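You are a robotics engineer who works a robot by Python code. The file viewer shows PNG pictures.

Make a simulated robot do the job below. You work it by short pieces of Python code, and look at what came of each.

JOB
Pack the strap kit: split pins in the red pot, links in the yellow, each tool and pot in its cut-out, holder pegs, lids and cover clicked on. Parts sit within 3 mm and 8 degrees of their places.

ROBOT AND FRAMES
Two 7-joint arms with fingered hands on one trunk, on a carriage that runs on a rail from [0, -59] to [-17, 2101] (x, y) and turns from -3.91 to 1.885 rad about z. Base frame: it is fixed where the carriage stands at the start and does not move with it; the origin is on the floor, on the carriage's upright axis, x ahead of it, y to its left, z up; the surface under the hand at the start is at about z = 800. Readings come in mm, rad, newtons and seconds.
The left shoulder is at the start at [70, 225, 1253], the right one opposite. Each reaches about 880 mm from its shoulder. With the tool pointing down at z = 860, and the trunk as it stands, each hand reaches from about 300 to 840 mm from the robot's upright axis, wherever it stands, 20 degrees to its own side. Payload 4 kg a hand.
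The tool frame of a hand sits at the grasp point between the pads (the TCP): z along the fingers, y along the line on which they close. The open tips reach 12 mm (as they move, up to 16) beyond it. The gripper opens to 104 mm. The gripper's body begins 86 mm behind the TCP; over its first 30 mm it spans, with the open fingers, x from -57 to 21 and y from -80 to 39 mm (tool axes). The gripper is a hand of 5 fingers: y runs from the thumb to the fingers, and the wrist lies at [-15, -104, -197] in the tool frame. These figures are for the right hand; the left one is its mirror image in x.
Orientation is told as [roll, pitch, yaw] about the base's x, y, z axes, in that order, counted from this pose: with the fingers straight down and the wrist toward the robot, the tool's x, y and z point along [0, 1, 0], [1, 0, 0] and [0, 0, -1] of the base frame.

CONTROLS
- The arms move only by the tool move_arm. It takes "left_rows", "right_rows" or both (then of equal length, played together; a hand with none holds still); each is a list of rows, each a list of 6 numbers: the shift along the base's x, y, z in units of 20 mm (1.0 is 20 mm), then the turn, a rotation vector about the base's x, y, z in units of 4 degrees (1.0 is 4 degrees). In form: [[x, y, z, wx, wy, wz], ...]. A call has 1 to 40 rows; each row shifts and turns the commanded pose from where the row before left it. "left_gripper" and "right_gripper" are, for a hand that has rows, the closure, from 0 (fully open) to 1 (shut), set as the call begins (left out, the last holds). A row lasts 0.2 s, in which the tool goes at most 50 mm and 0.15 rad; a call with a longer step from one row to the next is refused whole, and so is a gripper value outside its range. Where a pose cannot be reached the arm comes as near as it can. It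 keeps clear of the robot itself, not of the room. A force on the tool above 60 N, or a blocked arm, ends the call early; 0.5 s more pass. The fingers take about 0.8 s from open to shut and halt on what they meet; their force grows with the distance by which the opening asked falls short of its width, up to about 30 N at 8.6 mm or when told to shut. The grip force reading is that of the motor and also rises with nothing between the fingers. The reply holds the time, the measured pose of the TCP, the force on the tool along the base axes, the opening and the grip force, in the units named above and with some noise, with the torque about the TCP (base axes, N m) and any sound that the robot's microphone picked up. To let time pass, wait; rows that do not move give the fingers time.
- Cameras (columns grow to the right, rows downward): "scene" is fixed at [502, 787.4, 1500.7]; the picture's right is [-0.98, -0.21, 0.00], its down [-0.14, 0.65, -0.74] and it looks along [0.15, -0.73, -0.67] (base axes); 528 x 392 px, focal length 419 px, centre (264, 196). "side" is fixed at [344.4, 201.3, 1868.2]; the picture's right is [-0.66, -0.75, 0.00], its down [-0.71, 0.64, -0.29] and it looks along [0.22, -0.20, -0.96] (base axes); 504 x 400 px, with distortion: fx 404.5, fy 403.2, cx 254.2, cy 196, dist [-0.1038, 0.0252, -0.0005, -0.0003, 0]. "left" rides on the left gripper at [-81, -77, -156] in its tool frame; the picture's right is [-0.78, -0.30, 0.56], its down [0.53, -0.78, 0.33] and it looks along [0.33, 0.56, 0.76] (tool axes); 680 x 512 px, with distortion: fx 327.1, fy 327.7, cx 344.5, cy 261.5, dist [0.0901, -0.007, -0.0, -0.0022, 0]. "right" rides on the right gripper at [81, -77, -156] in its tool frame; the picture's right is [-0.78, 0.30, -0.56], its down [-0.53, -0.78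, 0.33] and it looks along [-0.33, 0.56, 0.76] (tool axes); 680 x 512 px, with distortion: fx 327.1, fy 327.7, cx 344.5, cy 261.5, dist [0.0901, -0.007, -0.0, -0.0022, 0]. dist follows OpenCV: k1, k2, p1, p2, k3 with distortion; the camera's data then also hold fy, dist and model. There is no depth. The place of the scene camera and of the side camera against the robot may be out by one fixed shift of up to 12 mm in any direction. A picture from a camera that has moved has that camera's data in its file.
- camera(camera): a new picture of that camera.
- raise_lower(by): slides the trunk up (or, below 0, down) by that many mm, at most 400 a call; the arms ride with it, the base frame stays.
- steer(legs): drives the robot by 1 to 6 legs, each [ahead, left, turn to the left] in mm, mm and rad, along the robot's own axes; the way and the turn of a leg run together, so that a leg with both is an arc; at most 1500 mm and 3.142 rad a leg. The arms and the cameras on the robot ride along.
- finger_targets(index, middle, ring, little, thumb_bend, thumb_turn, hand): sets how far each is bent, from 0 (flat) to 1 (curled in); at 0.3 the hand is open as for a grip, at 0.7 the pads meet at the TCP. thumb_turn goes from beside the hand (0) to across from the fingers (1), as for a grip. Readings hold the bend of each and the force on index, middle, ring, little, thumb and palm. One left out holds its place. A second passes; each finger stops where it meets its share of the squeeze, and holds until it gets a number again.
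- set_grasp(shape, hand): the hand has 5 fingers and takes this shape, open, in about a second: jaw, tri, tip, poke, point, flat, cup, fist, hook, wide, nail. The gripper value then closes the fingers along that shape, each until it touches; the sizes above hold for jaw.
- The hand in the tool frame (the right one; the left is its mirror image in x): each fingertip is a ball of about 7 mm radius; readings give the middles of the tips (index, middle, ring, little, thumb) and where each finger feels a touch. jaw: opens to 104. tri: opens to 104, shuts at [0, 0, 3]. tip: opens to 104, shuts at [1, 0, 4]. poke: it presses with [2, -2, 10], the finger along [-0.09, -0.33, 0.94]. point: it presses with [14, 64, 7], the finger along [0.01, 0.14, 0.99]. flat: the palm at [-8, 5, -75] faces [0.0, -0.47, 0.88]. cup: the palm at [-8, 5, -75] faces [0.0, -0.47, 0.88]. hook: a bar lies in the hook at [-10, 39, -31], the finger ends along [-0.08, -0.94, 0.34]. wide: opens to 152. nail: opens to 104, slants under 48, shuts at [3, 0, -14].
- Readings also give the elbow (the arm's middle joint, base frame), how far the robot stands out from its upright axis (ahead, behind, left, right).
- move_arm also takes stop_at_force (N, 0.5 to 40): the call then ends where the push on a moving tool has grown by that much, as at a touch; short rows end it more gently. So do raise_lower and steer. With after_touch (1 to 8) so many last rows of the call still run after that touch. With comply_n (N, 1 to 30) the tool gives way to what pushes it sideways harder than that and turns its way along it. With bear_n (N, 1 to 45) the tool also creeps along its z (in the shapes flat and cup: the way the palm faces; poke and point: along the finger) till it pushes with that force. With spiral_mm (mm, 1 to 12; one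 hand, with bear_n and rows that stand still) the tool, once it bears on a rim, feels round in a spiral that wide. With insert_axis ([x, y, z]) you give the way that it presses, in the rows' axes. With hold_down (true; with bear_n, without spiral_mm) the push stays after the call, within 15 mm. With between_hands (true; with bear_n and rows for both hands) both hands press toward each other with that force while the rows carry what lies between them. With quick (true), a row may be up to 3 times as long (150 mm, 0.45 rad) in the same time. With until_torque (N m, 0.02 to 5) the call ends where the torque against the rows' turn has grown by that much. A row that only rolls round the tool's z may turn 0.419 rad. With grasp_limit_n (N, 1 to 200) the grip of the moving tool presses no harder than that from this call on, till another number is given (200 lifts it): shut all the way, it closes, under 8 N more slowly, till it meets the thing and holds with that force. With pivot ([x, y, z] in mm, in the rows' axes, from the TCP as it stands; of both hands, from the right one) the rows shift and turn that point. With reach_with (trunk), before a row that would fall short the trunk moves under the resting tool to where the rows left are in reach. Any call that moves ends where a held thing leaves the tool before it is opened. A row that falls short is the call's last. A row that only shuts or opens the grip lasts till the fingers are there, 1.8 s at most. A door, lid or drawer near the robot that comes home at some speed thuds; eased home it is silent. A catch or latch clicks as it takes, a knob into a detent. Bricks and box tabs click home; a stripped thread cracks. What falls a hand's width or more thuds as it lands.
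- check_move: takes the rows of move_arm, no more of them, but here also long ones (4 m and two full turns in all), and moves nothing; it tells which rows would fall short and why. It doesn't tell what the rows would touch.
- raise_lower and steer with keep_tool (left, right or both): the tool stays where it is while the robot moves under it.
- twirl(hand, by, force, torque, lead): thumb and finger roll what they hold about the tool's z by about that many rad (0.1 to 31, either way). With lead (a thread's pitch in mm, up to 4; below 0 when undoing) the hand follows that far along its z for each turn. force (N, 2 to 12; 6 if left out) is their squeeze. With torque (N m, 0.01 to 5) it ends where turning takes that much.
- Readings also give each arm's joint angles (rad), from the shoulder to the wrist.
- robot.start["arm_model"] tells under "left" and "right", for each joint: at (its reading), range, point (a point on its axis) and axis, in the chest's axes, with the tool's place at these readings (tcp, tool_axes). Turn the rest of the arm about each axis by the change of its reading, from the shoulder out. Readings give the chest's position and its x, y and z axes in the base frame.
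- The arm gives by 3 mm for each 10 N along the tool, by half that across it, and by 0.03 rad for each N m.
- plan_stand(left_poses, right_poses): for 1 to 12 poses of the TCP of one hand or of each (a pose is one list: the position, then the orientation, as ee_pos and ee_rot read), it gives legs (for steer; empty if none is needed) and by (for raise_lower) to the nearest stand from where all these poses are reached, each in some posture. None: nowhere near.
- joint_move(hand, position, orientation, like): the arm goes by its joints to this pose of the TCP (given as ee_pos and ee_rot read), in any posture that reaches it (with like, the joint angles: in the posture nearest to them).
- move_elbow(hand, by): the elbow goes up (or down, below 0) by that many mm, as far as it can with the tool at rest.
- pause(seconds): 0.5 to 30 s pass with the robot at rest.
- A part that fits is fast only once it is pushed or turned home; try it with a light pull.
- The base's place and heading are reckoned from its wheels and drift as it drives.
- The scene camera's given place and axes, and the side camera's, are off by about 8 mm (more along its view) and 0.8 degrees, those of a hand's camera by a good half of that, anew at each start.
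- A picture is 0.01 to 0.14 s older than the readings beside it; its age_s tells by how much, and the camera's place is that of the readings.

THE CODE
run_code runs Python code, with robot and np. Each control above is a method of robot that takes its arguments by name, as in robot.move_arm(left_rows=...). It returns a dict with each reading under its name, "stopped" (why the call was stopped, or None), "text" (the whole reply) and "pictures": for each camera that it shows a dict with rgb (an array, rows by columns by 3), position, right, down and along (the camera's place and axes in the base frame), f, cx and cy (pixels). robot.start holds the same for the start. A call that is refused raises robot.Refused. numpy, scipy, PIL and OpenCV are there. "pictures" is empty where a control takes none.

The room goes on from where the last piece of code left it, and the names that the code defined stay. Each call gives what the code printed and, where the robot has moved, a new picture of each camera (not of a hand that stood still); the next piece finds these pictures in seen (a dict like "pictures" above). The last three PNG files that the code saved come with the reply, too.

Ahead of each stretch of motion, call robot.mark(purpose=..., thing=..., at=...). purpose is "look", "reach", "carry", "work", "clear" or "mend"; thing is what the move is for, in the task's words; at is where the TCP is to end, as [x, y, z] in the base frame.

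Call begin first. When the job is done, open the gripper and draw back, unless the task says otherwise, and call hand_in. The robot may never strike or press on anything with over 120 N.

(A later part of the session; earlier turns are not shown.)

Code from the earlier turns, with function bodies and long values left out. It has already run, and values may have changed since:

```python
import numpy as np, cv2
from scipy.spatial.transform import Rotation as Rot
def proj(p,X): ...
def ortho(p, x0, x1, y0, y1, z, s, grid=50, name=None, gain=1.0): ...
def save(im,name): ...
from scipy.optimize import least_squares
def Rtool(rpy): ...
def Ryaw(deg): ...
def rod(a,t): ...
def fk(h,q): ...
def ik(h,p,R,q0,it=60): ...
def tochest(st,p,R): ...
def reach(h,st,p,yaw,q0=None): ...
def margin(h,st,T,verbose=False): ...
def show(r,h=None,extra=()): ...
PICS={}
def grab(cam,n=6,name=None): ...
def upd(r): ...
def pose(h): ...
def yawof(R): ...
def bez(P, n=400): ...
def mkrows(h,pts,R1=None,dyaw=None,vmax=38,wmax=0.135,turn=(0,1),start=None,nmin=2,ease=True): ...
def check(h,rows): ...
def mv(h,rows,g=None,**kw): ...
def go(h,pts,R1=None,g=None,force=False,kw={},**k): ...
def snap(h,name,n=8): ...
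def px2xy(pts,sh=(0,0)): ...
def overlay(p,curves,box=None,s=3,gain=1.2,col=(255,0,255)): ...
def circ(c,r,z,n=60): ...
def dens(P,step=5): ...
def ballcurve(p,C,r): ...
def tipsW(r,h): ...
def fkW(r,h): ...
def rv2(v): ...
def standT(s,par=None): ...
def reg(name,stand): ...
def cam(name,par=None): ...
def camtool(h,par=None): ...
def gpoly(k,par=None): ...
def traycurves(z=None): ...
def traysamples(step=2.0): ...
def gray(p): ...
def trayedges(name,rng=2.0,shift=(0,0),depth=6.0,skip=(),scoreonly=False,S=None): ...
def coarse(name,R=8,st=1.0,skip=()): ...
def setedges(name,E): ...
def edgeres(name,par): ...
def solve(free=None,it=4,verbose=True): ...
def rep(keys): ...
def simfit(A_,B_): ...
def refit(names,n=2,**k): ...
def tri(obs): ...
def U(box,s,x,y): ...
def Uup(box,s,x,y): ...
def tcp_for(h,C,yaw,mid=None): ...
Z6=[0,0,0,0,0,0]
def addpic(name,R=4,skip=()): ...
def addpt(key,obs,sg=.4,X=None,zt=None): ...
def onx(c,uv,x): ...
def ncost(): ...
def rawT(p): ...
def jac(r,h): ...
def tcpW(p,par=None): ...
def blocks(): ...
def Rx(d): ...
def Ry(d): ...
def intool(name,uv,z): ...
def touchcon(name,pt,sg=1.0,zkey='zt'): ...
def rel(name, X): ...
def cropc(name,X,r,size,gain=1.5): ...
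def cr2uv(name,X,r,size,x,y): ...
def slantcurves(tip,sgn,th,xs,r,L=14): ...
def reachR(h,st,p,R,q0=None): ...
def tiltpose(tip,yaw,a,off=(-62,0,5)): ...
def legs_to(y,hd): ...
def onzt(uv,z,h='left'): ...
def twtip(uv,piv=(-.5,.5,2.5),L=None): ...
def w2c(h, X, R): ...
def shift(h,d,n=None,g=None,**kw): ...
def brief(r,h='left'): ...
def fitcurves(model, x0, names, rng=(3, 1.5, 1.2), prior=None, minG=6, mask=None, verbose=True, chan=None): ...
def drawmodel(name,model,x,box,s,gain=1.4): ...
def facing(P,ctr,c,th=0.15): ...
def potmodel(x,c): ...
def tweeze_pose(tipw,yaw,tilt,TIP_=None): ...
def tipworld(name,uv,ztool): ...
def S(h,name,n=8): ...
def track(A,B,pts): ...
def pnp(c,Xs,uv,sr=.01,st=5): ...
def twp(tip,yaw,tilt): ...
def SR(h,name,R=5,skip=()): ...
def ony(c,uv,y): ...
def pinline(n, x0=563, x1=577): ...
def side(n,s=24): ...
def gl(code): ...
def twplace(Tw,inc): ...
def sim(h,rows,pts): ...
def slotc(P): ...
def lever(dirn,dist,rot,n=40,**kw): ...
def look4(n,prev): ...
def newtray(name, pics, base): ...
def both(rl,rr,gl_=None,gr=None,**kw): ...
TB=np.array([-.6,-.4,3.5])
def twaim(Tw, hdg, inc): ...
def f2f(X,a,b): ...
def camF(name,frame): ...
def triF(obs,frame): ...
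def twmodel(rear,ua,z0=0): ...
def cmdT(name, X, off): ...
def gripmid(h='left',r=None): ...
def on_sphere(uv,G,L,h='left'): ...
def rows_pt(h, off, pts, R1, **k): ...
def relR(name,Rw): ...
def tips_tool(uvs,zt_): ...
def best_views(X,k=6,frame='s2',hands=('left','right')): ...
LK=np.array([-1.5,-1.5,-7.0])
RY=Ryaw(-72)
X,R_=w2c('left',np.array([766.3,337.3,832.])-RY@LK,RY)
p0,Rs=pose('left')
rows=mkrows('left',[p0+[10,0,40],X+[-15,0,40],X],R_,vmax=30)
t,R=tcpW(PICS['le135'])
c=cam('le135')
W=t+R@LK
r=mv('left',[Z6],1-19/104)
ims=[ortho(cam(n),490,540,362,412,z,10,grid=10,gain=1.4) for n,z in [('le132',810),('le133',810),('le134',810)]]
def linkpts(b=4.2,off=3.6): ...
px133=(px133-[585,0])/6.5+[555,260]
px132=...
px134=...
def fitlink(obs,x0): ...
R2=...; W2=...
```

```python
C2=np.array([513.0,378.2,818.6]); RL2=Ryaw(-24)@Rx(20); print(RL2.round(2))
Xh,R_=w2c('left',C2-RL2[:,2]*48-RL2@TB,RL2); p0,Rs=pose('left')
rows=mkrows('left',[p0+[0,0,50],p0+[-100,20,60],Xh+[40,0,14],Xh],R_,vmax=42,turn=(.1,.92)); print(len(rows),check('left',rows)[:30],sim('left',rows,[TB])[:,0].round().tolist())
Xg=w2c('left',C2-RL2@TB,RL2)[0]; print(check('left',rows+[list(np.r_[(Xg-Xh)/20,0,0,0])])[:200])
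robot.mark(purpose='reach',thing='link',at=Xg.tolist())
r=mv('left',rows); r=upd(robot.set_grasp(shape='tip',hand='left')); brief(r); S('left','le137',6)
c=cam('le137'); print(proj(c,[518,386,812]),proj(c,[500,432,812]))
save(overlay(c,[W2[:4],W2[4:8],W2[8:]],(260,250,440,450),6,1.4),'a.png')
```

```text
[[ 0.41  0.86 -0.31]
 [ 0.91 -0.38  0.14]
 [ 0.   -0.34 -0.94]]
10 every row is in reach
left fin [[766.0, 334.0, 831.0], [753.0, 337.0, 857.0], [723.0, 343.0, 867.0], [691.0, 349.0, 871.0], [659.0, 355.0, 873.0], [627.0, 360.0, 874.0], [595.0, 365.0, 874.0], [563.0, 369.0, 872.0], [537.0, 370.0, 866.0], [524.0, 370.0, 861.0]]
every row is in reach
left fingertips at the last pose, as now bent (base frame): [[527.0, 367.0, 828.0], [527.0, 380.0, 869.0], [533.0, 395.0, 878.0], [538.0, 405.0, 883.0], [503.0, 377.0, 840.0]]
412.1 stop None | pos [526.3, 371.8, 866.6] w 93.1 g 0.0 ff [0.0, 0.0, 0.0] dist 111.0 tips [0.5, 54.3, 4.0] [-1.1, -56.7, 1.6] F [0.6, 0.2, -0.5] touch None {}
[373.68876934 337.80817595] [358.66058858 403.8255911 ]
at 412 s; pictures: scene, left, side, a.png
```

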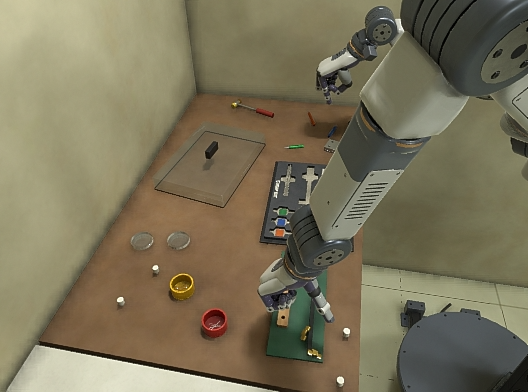

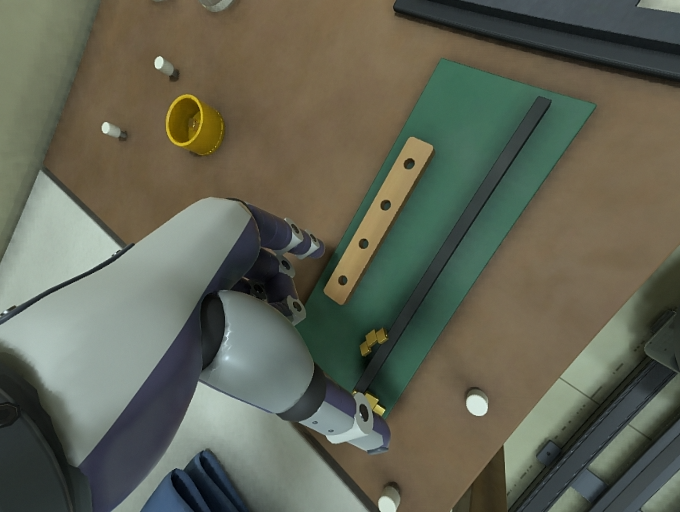

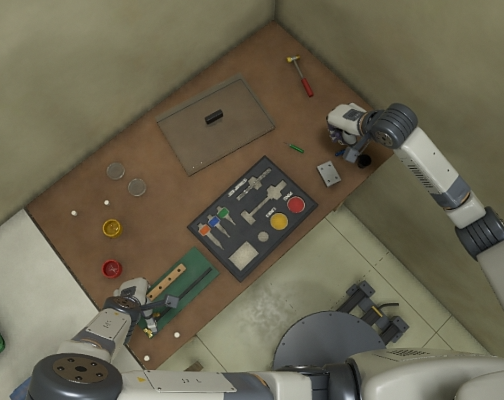

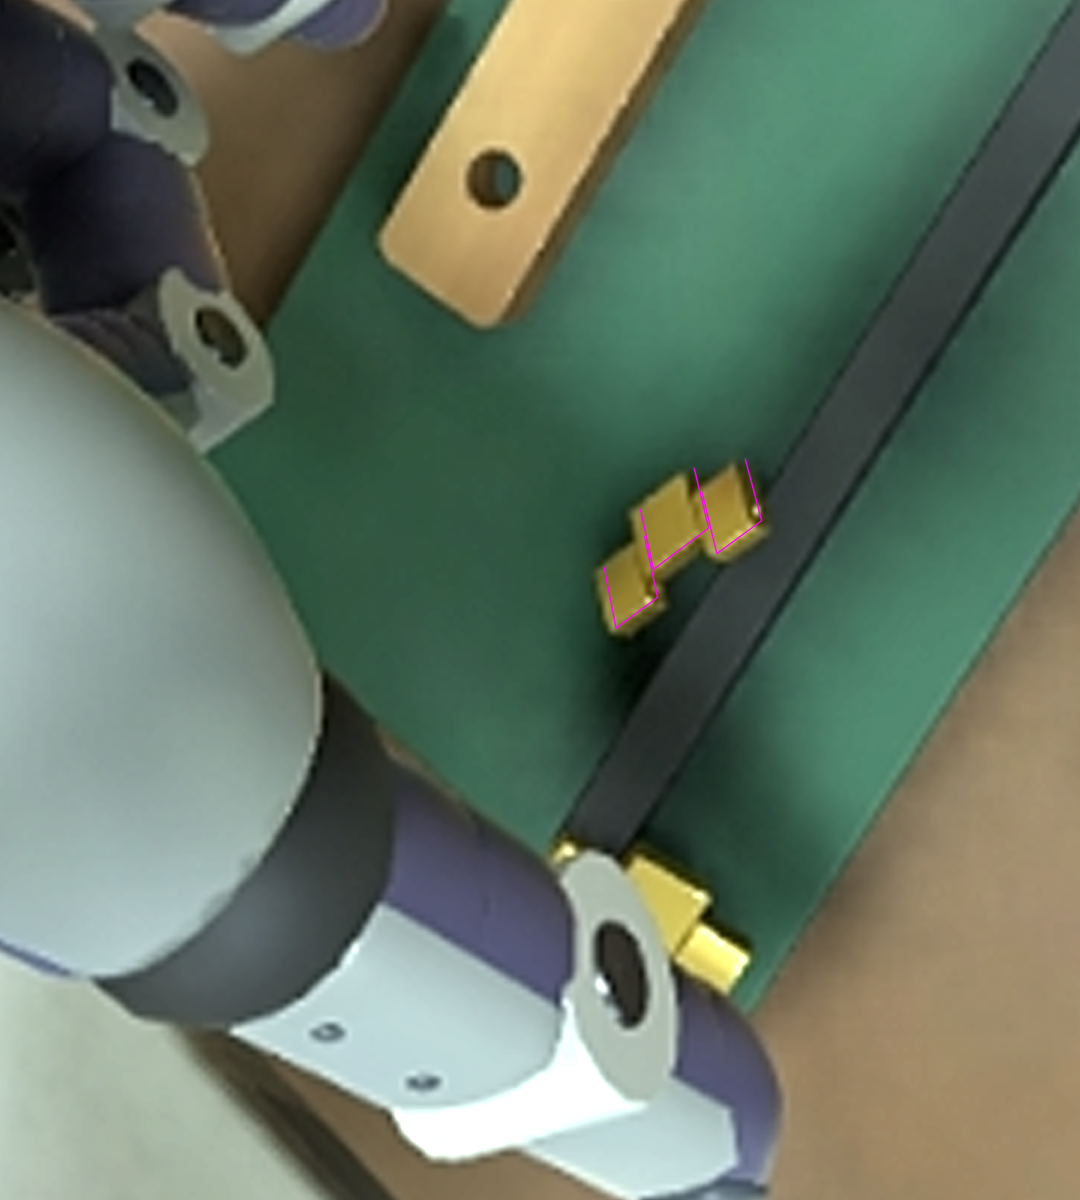

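```python
p0,Rs=pose('left'); p1=cmdT('le137',C2+[0,.5,0]-RL2[:,2]*9,TB); print(p0,p1)
w=np.array([.06,.12,.24,.28,.2,.1]); rows=[list(np.r_[(p1-p0)*x/20,0,0,0]) for x in w]
r=mv('left',rows,1-16/104); brief(r); S('left','le138',6)
t,R=tcpW(PICS['le138']); G=gripmid(); f=np.array(r['left_fingertips']); print(t+R@G,(t+f[[0,4]]@R.T).round(1)); c=cam('le138')
save(overlay(c,[W2[:4],W2[4:8],W2[8:]],(270,260,410,440),7,1.6),'a.png')
```

```text
[526.3 371.8 866.6] [513.14932806 376.52440965 827.86205862]
414.0 stop None | pos [511.4, 375.2, 826.2] w 17.3 g 0.1 ff [0.0, 0.0, 0.0] dist 29.0 tips [-1.4, 11.8, 4.9] [-0.5, -17.1, 2.9] F [0.3, 1.2, 0.2] touch None {}
[512.4342761  377.66375716 825.62674277] [[524.4 371.9 819.8]
 [500.5 383.4 831.5]]
at 414 s; pictures: scene, left, side, a.png
```

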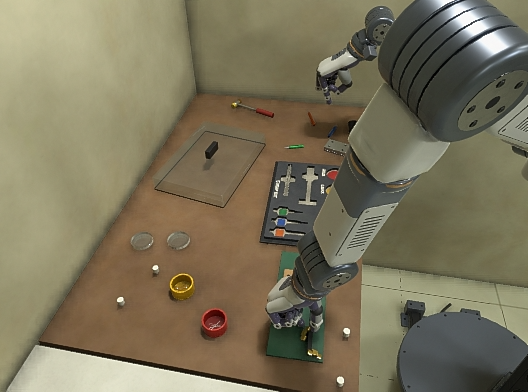

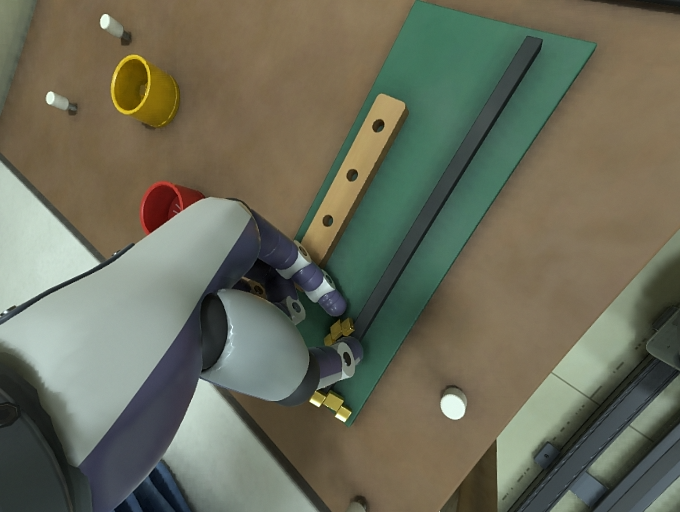

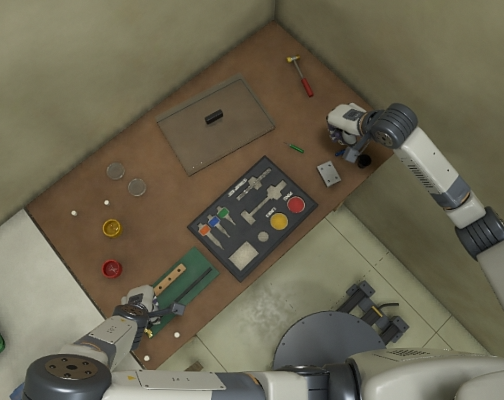

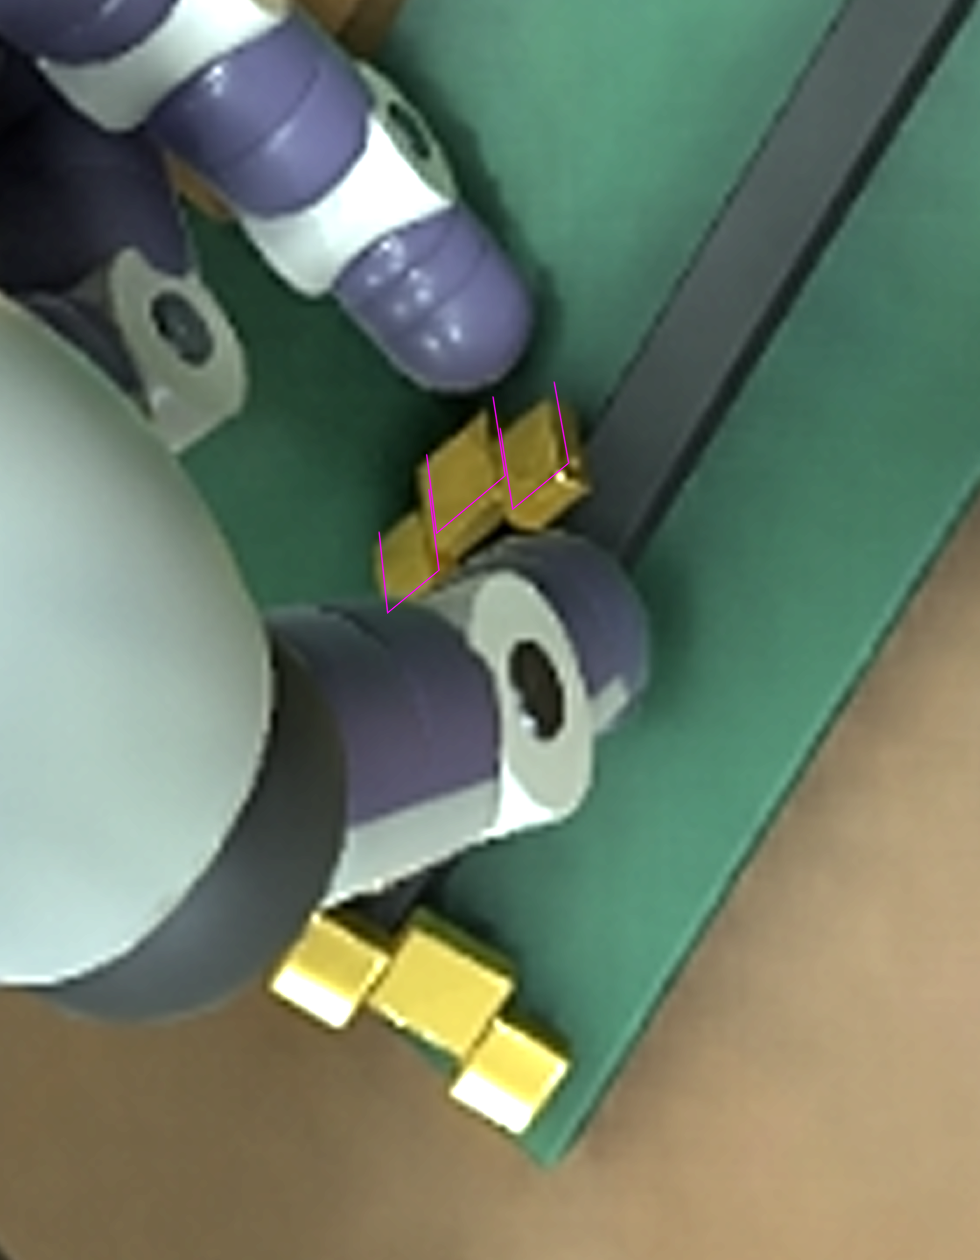

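```python
r=shift('left',[.3,1.0,-7.2],n=3,stop_at_force=1.5); brief(r); S('left','le139',4)
t,R=tcpW(PICS['le139']); f=np.array(r['left_fingertips']); print((t+f[[0,4]]@R.T).round(1)); c=cam('le139')
save(overlay(c,[W2[:4],W2[4:8],W2[8:]],(290,270,390,370),9,1.8),'a.png')
```

```text
415.2 stop stopped in row 3 (left hand): the force on the tool changed by as much as was asked; the commanded pose now lies on the row's line, as far along as the tool got | pos [512.2, 375.8, 823.1] w 15.9 g 0.1 ff [1.8, 0.0, 0.0] dist 29.5 tips [0.3, 14.1, 4.2] [0.6, -15.4, 3.1] F [0.7, 0.6, 1.7] touch [[-2.2, 15.7, 13.2], None, None, None, None] {}
[[527.7 373.2 816.5]
 [502.7 384.5 827.6]]
at 415 s; pictures: scene, side, a.png
```

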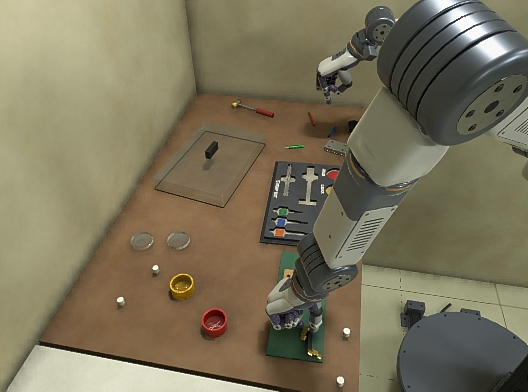

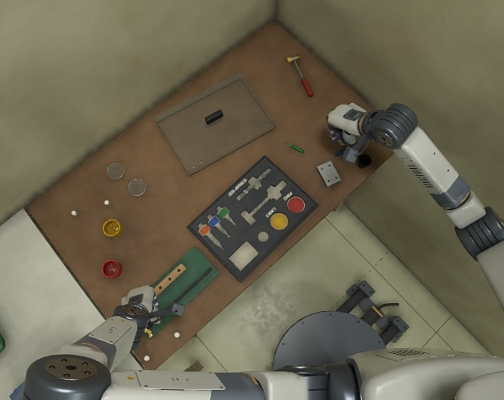

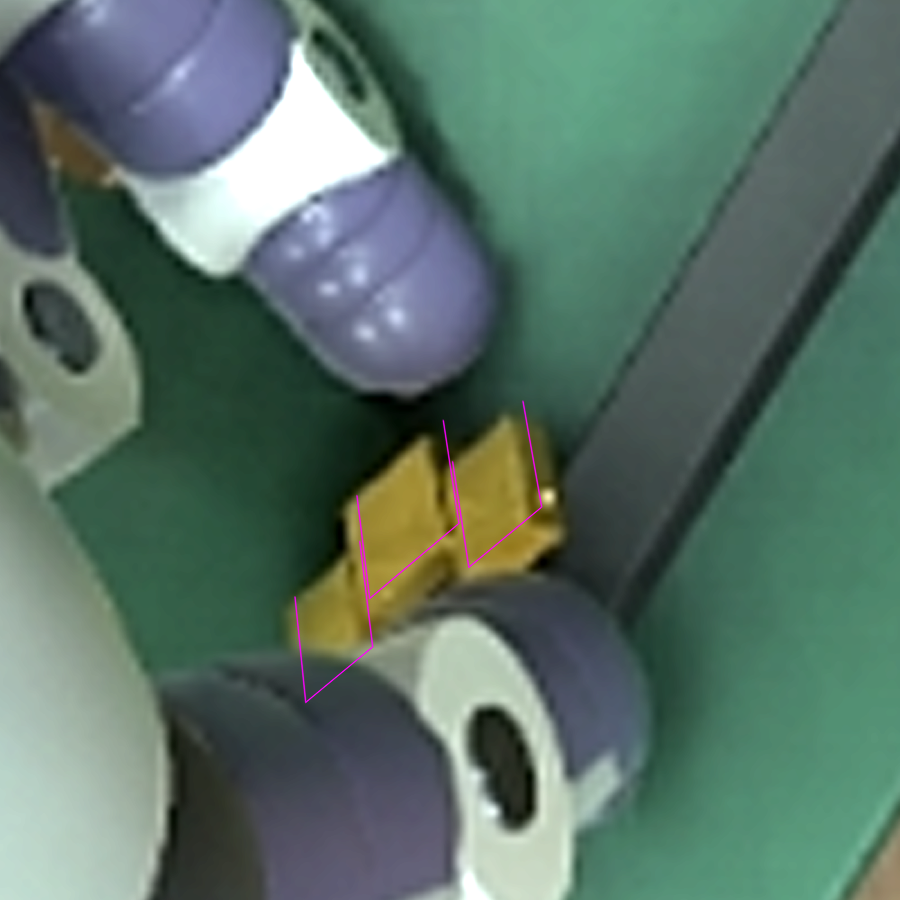

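```python
d=np.array([-2.7,.8,-2.0])
rows=[list(np.r_[d*x/20,0,0,0]) for x in (.3,.4,.3)]+[Z6,Z6]
r=mv('left',rows,1.0,grasp_limit_n=5); brief(r); S('left','le140',4)
save(overlay(cam('le140'),[],(290,270,390,370),9,1.8),'a.png')
```

```text
416.6 stop None | pos [509.9, 376.5, 822.0] w 1.8 g 4.9 ff [6.0, 0.1, 5.6] dist 18.9 tips [-1.3, 6.3, 4.2] [0.0, -12.5, 2.3] F [1.31, -0.54, 3.51] touch [[-1.6, 1.7, 5.2], None, None, None, [0.1, -5.9, 5.4]] {}
at 417 s; pictures: scene, left, side, a.png
```

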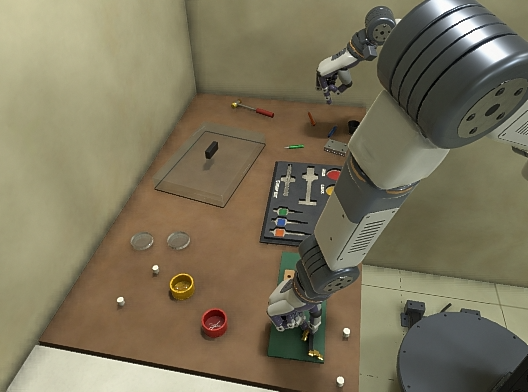

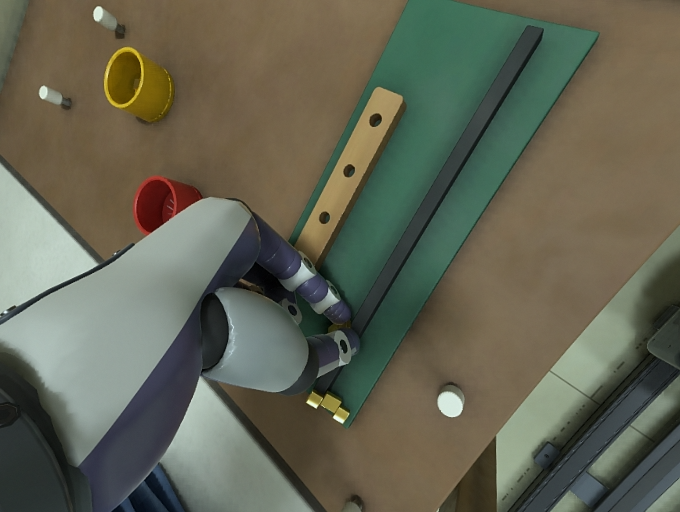

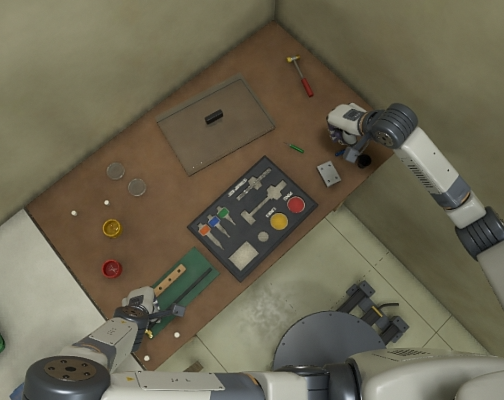

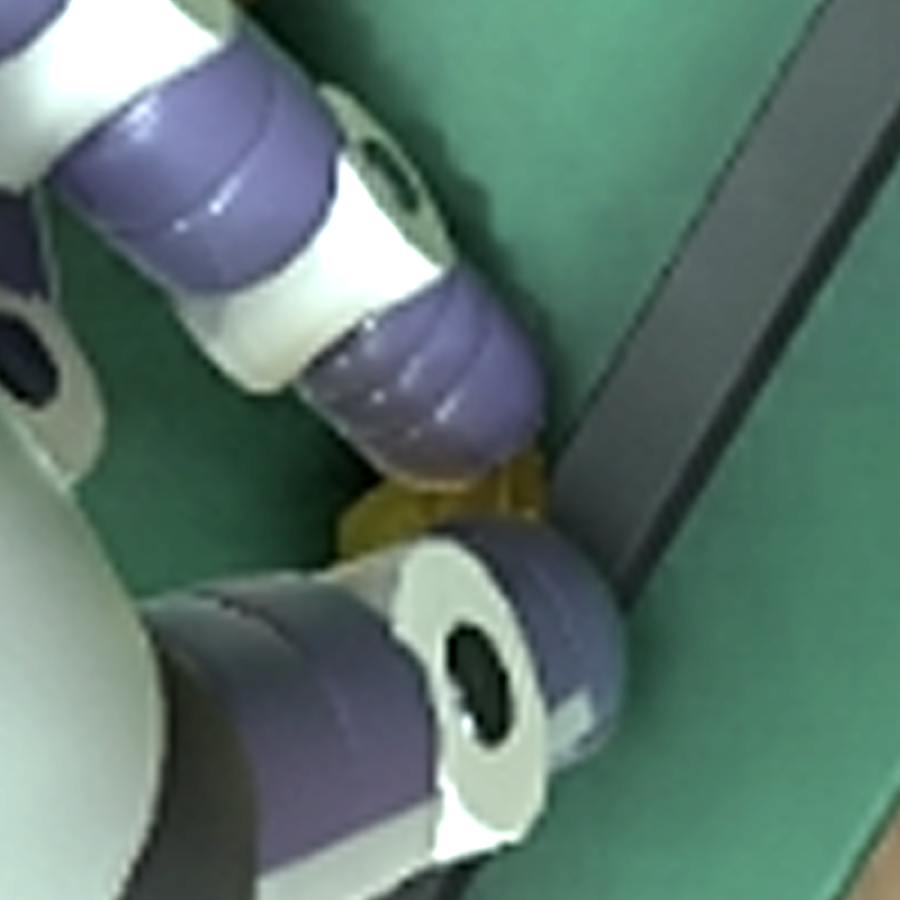

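```python
p0,_=pose('left'); robot.mark(purpose='carry',thing='link',at=(p0+[8,0,28]).tolist())
r=mv('left',[[.02,0,.25,0,0,0],[.08,0,.45,0,0,0],[.15,0,.45,0,0,0],[.15,0,.25,0,0,0]]); brief(r); S('left','le141',6)
save(overlay(cam('le141'),[],(280,270,400,440),7,1.8),'a.png')
c=cam('le141'); x=fitcurves(potmodel,[768,334,802.5,24.5,23.3,20.3],['le137','le138','le141'],prior=[10,10,.3,1,.5,.5])
save(overlay(c,[m[0] for m in potmodel(x,c)],(100,30,240,170),6,1.4),'b.png'); YEL=x
```

```text
417.7 stop stopped in row 4 (left hand): the held thing left the tool; the commanded pose is now the measured one | pos [509.9, 377.3, 830.1] w 0.0 g 3.9 ff [0.0, 0.0, 0.0] dist 11.1 tips [-1.4, 3.9, 4.4] [0.2, -7.0, 3.5] F [0.4, 0.8, 0.0] touch None {}
fit [774.58, 335.76, 798.59, 26.69, 21.52, 21.46] n 369 med 0.35
at 418 s; pictures: scene, left, side, a.png, b.png
```

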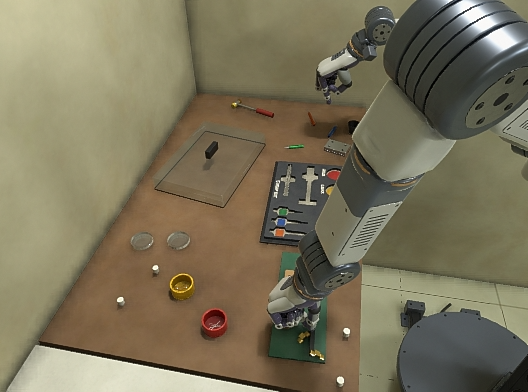

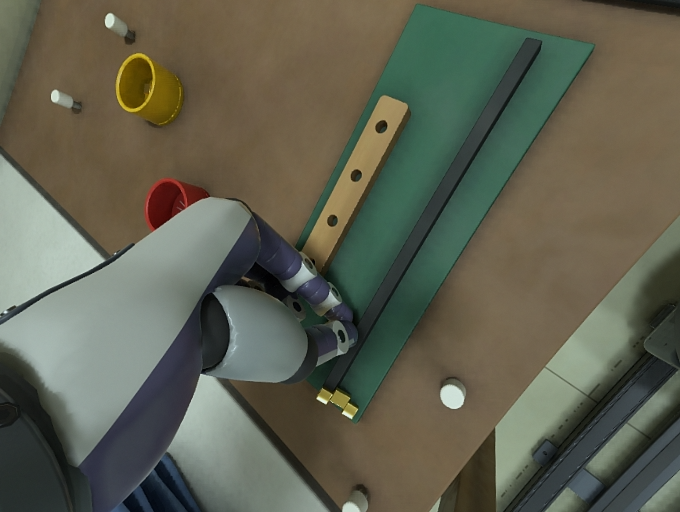

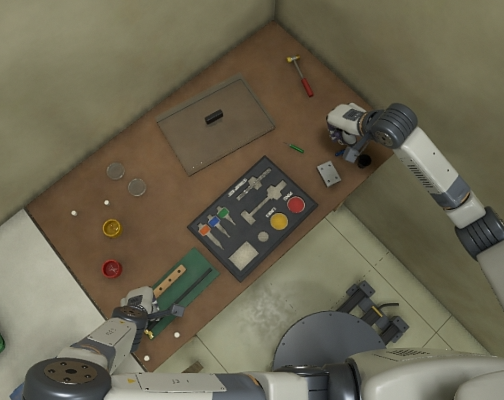

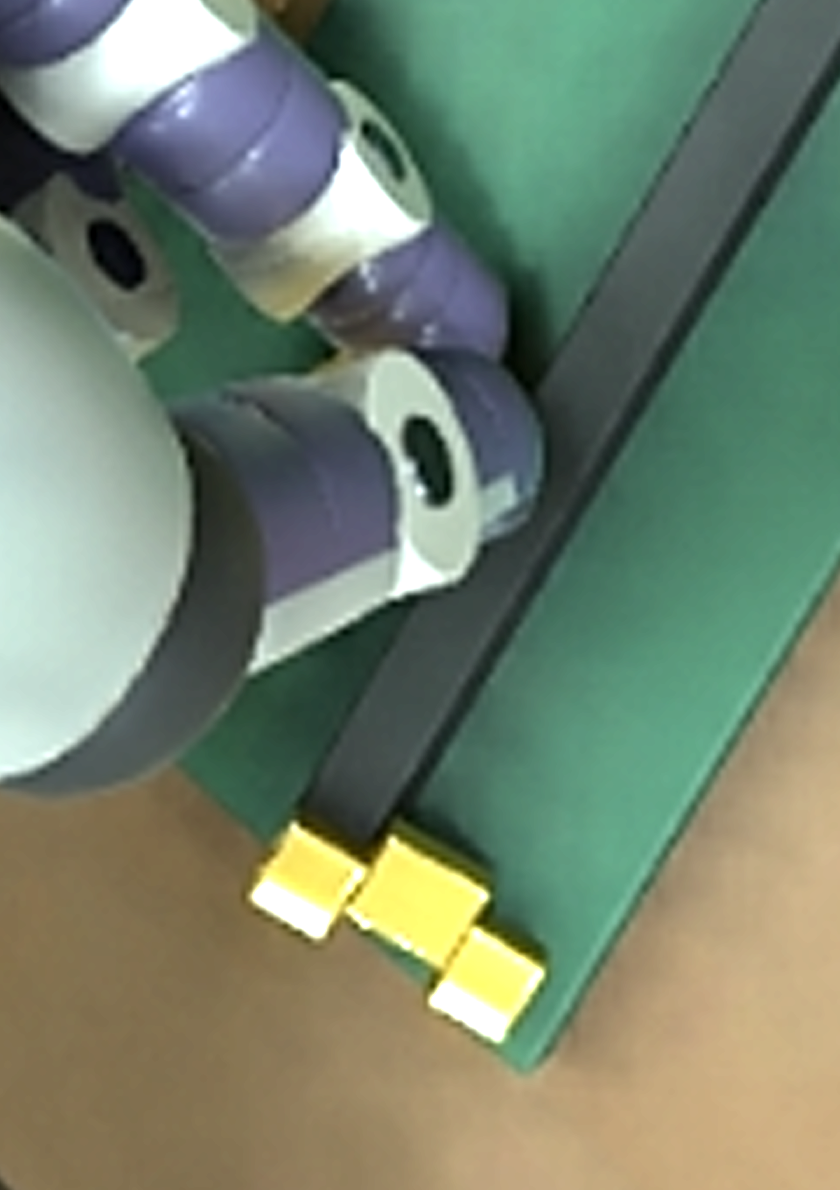

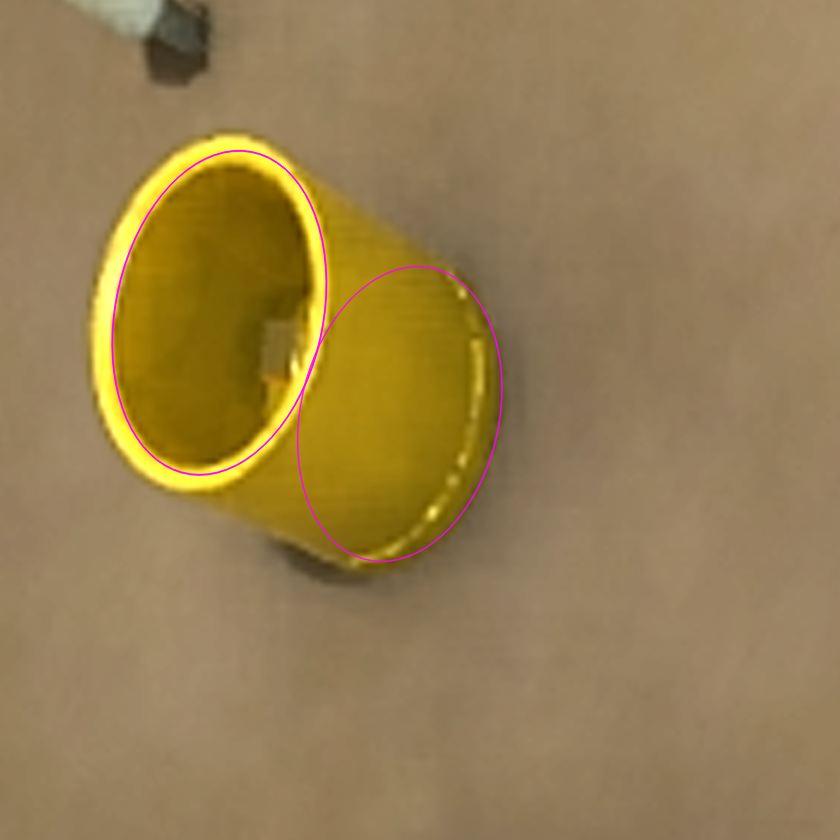

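```python
grab('scene',10,'sc12'); reg('sc12','s2'); grab('side',10,'si12'); reg('si12','s2')
save(np.hstack([cropc('sc12',[520,400,806],30,800),cropc('si12',[520,400,806],30,800)]),'a.png')
save(np.hstack([ortho(cam('sc10'),470,600,340,460,808,6,grid=10,gain=1.3),ortho(cam('sc12'),470,600,340,460,808,6,grid=10,gain=1.3)]),'b.png')
```

```text
at 418 s; pictures: a.png, b.png
```

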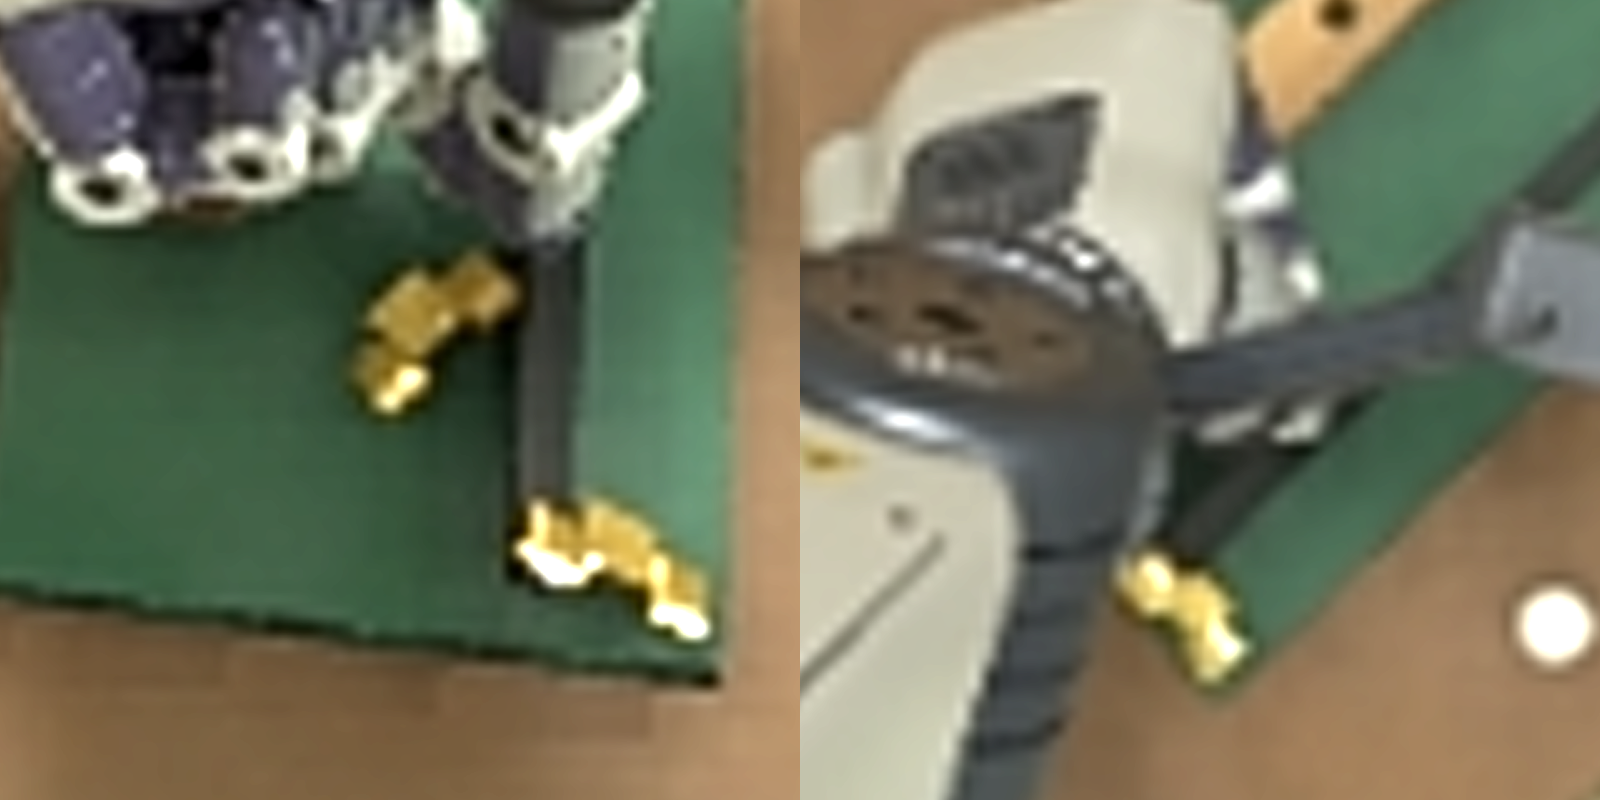

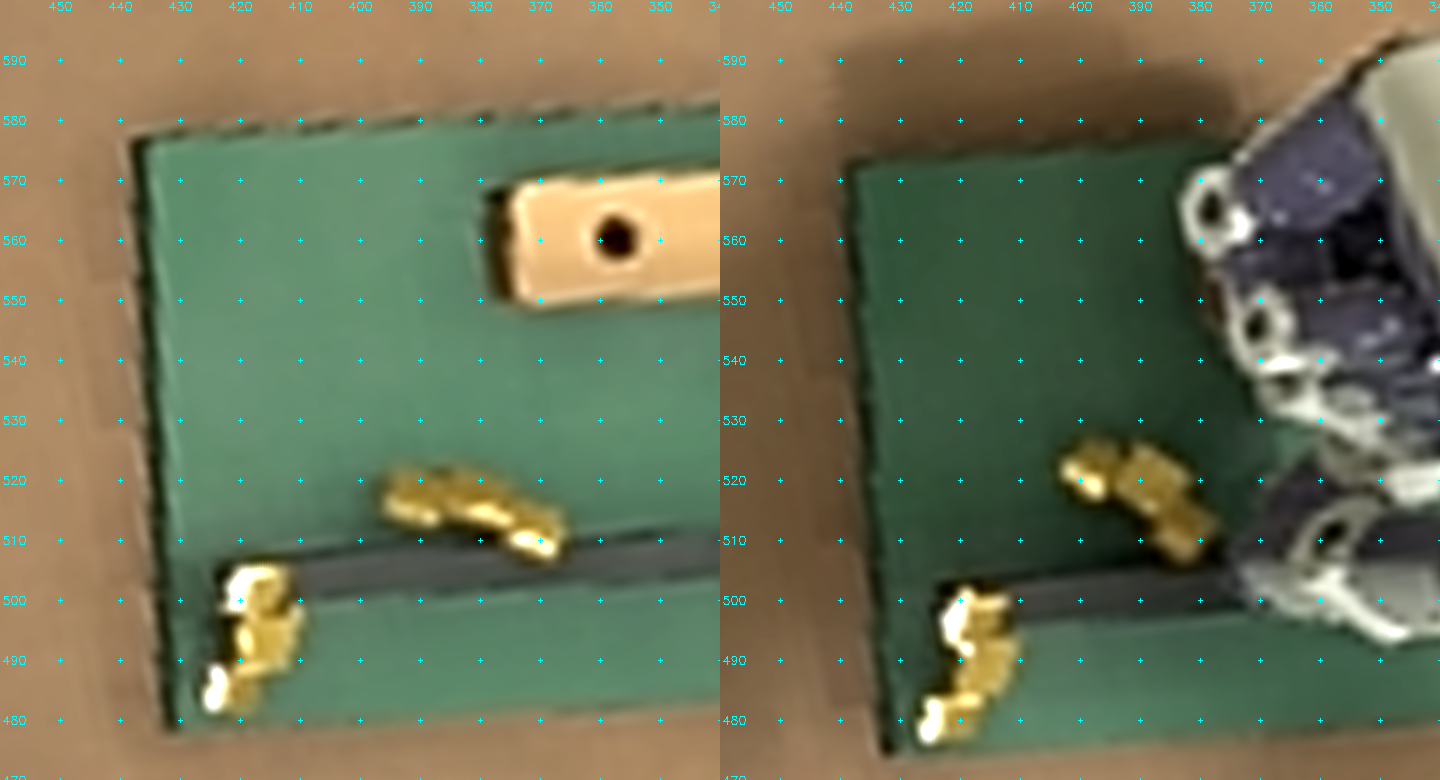

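```python
px141=np.array([(297,822),(250,893),(322,940),(364,873),(392,833),(347,908),(440,965),(489,893),(474,927),(428,995),(503,1043),(544,970)],float)/7+[280,270]
R0_=np.c_[[-.9,.2,-.35],[-.2,-.97,0],np.cross([-.9,.2,-.35],[-.2,-.97,0])]; U_,_,Vt=np.linalg.svd(R0_); R0_=U_@Vt
c3,R3,W3=fitlink({'le141':px141},np.r_[490,422,814,Rot.from_matrix(R0_).as_rotvec()]); print(R3.round(2)); print(W3.round(1))
cl=lambda W:[np.vstack([W[i:i+4],W[i:i+1]]) for i in (0,4,8)]
u=np.ravel(proj(cam('sc12'),c3)); v=np.ravel(proj(cam('si12'),c3))
save(np.hstack([overlay(cam('sc12'),cl(W3),(u[0]-20,u[1]-20,u[0]+20,u[1]+20),16,1.2),overlay(cam('si12'),cl(W3),(v[0]-20,v[1]-20,v[0]+20,v[1]+20),16,1.2),overlay(cam('le141'),cl(W3),(300,365,380,445),8,1.2)]),'a.png')
save(ortho(cam('le141'),465,535,370,445,807,11,grid=10,gain=1.3),'b.png')
```

```text
[ 4.9015e+02  4.2737e+02  8.1367e+02 -6.3000e-01  8.0000e-02  3.1200e+00
 -0.0000e+00  0.0000e+00] 0.2573495121831962
[[-0.92  0.03 -0.39]
 [-0.05 -1.    0.04]
 [-0.39  0.06  0.92]]
[[502.2 423.8 819. ]
 [502.  432.2 818.5]
 [494.9 431.8 815.5]
 [495.1 423.4 816. ]
 [495.  419.8 816. ]
 [494.7 428.2 815.6]
 [485.5 427.7 811.7]
 [485.8 419.3 812.2]
 [485.4 422.9 811.8]
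 [485.2 431.3 811.4]
 [478.1 430.9 808.4]
 [478.3 422.6 808.8]]
at 418 s; pictures: a.png, b.png
```

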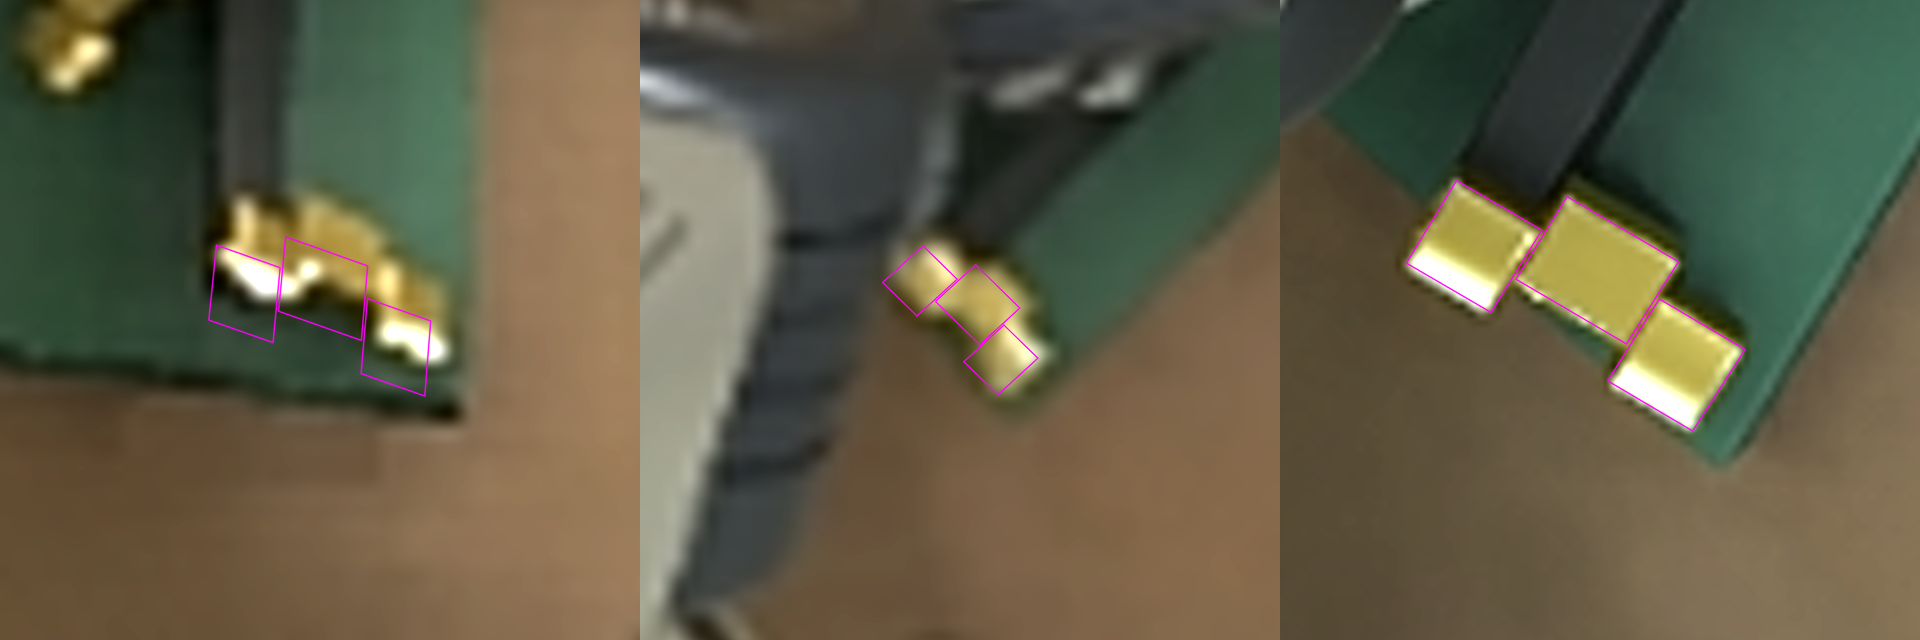

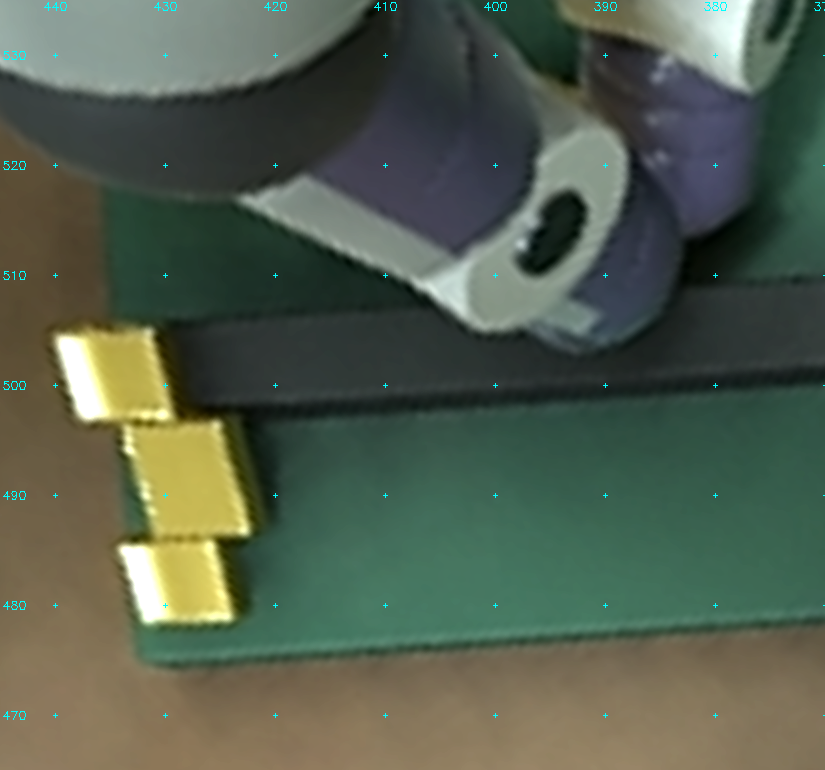

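```python
C3=np.array([489.0,422.2,814.2]); RL3=Ryaw(-88)@Ry(12); BMn=np.array([-2.8,-1.3,-14.3])
Xh,R_=w2c('left',C3-RL3[:,2]*50-RL3@BMn,RL3); p0,Rs=pose('left')
rows=mkrows('left',[p0+[0,0,30],Xh+[0,-10,6],Xh],R_,vmax=30,turn=(.1,1)); print(len(rows),check('left',rows)[:30],sim('left',rows,[TB])[:,0].round().tolist())
Xg=w2c('left',C3-RL3@BMn,RL3)[0]; print(check('left',rows+[list(np.r_[(Xg-Xh)/20,0,0,0])])[:30])
robot.mark(purpose='reach',thing='link',at=Xg.tolist())
r=mv('left',rows); r=upd(robot.set_grasp(shape='nail',hand='left')); brief(r); S('left','le142',6)
c=cam('le142')
save(overlay(c,cl(W3),(290,260,450,400),7,1.3),'a.png'); save(ortho(c,465,545,365,445,810,11,grid=10,gain=1.3),'b.png')
```

```text
11 every row is in reach
left fin [[508.0, 377.0, 836.0], [508.0, 378.0, 842.0], [507.0, 380.0, 849.0], [503.0, 384.0, 853.0], [499.0, 389.0, 854.0], [494.0, 395.0, 854.0], [490.0, 400.0, 852.0], [486.0, 406.0, 851.0], [482.0, 412.0, 849.0], [482.0, 417.0, 846.0], [482.0, 419.0, 845.0]]
every row is in reach
left fin
421.8 stop None | pos [482.4, 417.5, 848.9] w 96.9 g 0.1 ff [0.0, 0.0, 0.0] dist 114.1 tips [-0.2, 57.4, 3.4] [-0.2, -56.7, 2.2] F [-0.7, 1.0, -0.2] touch None {}
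at 425 s; pictures: scene, left, side, a.png, b.png
```

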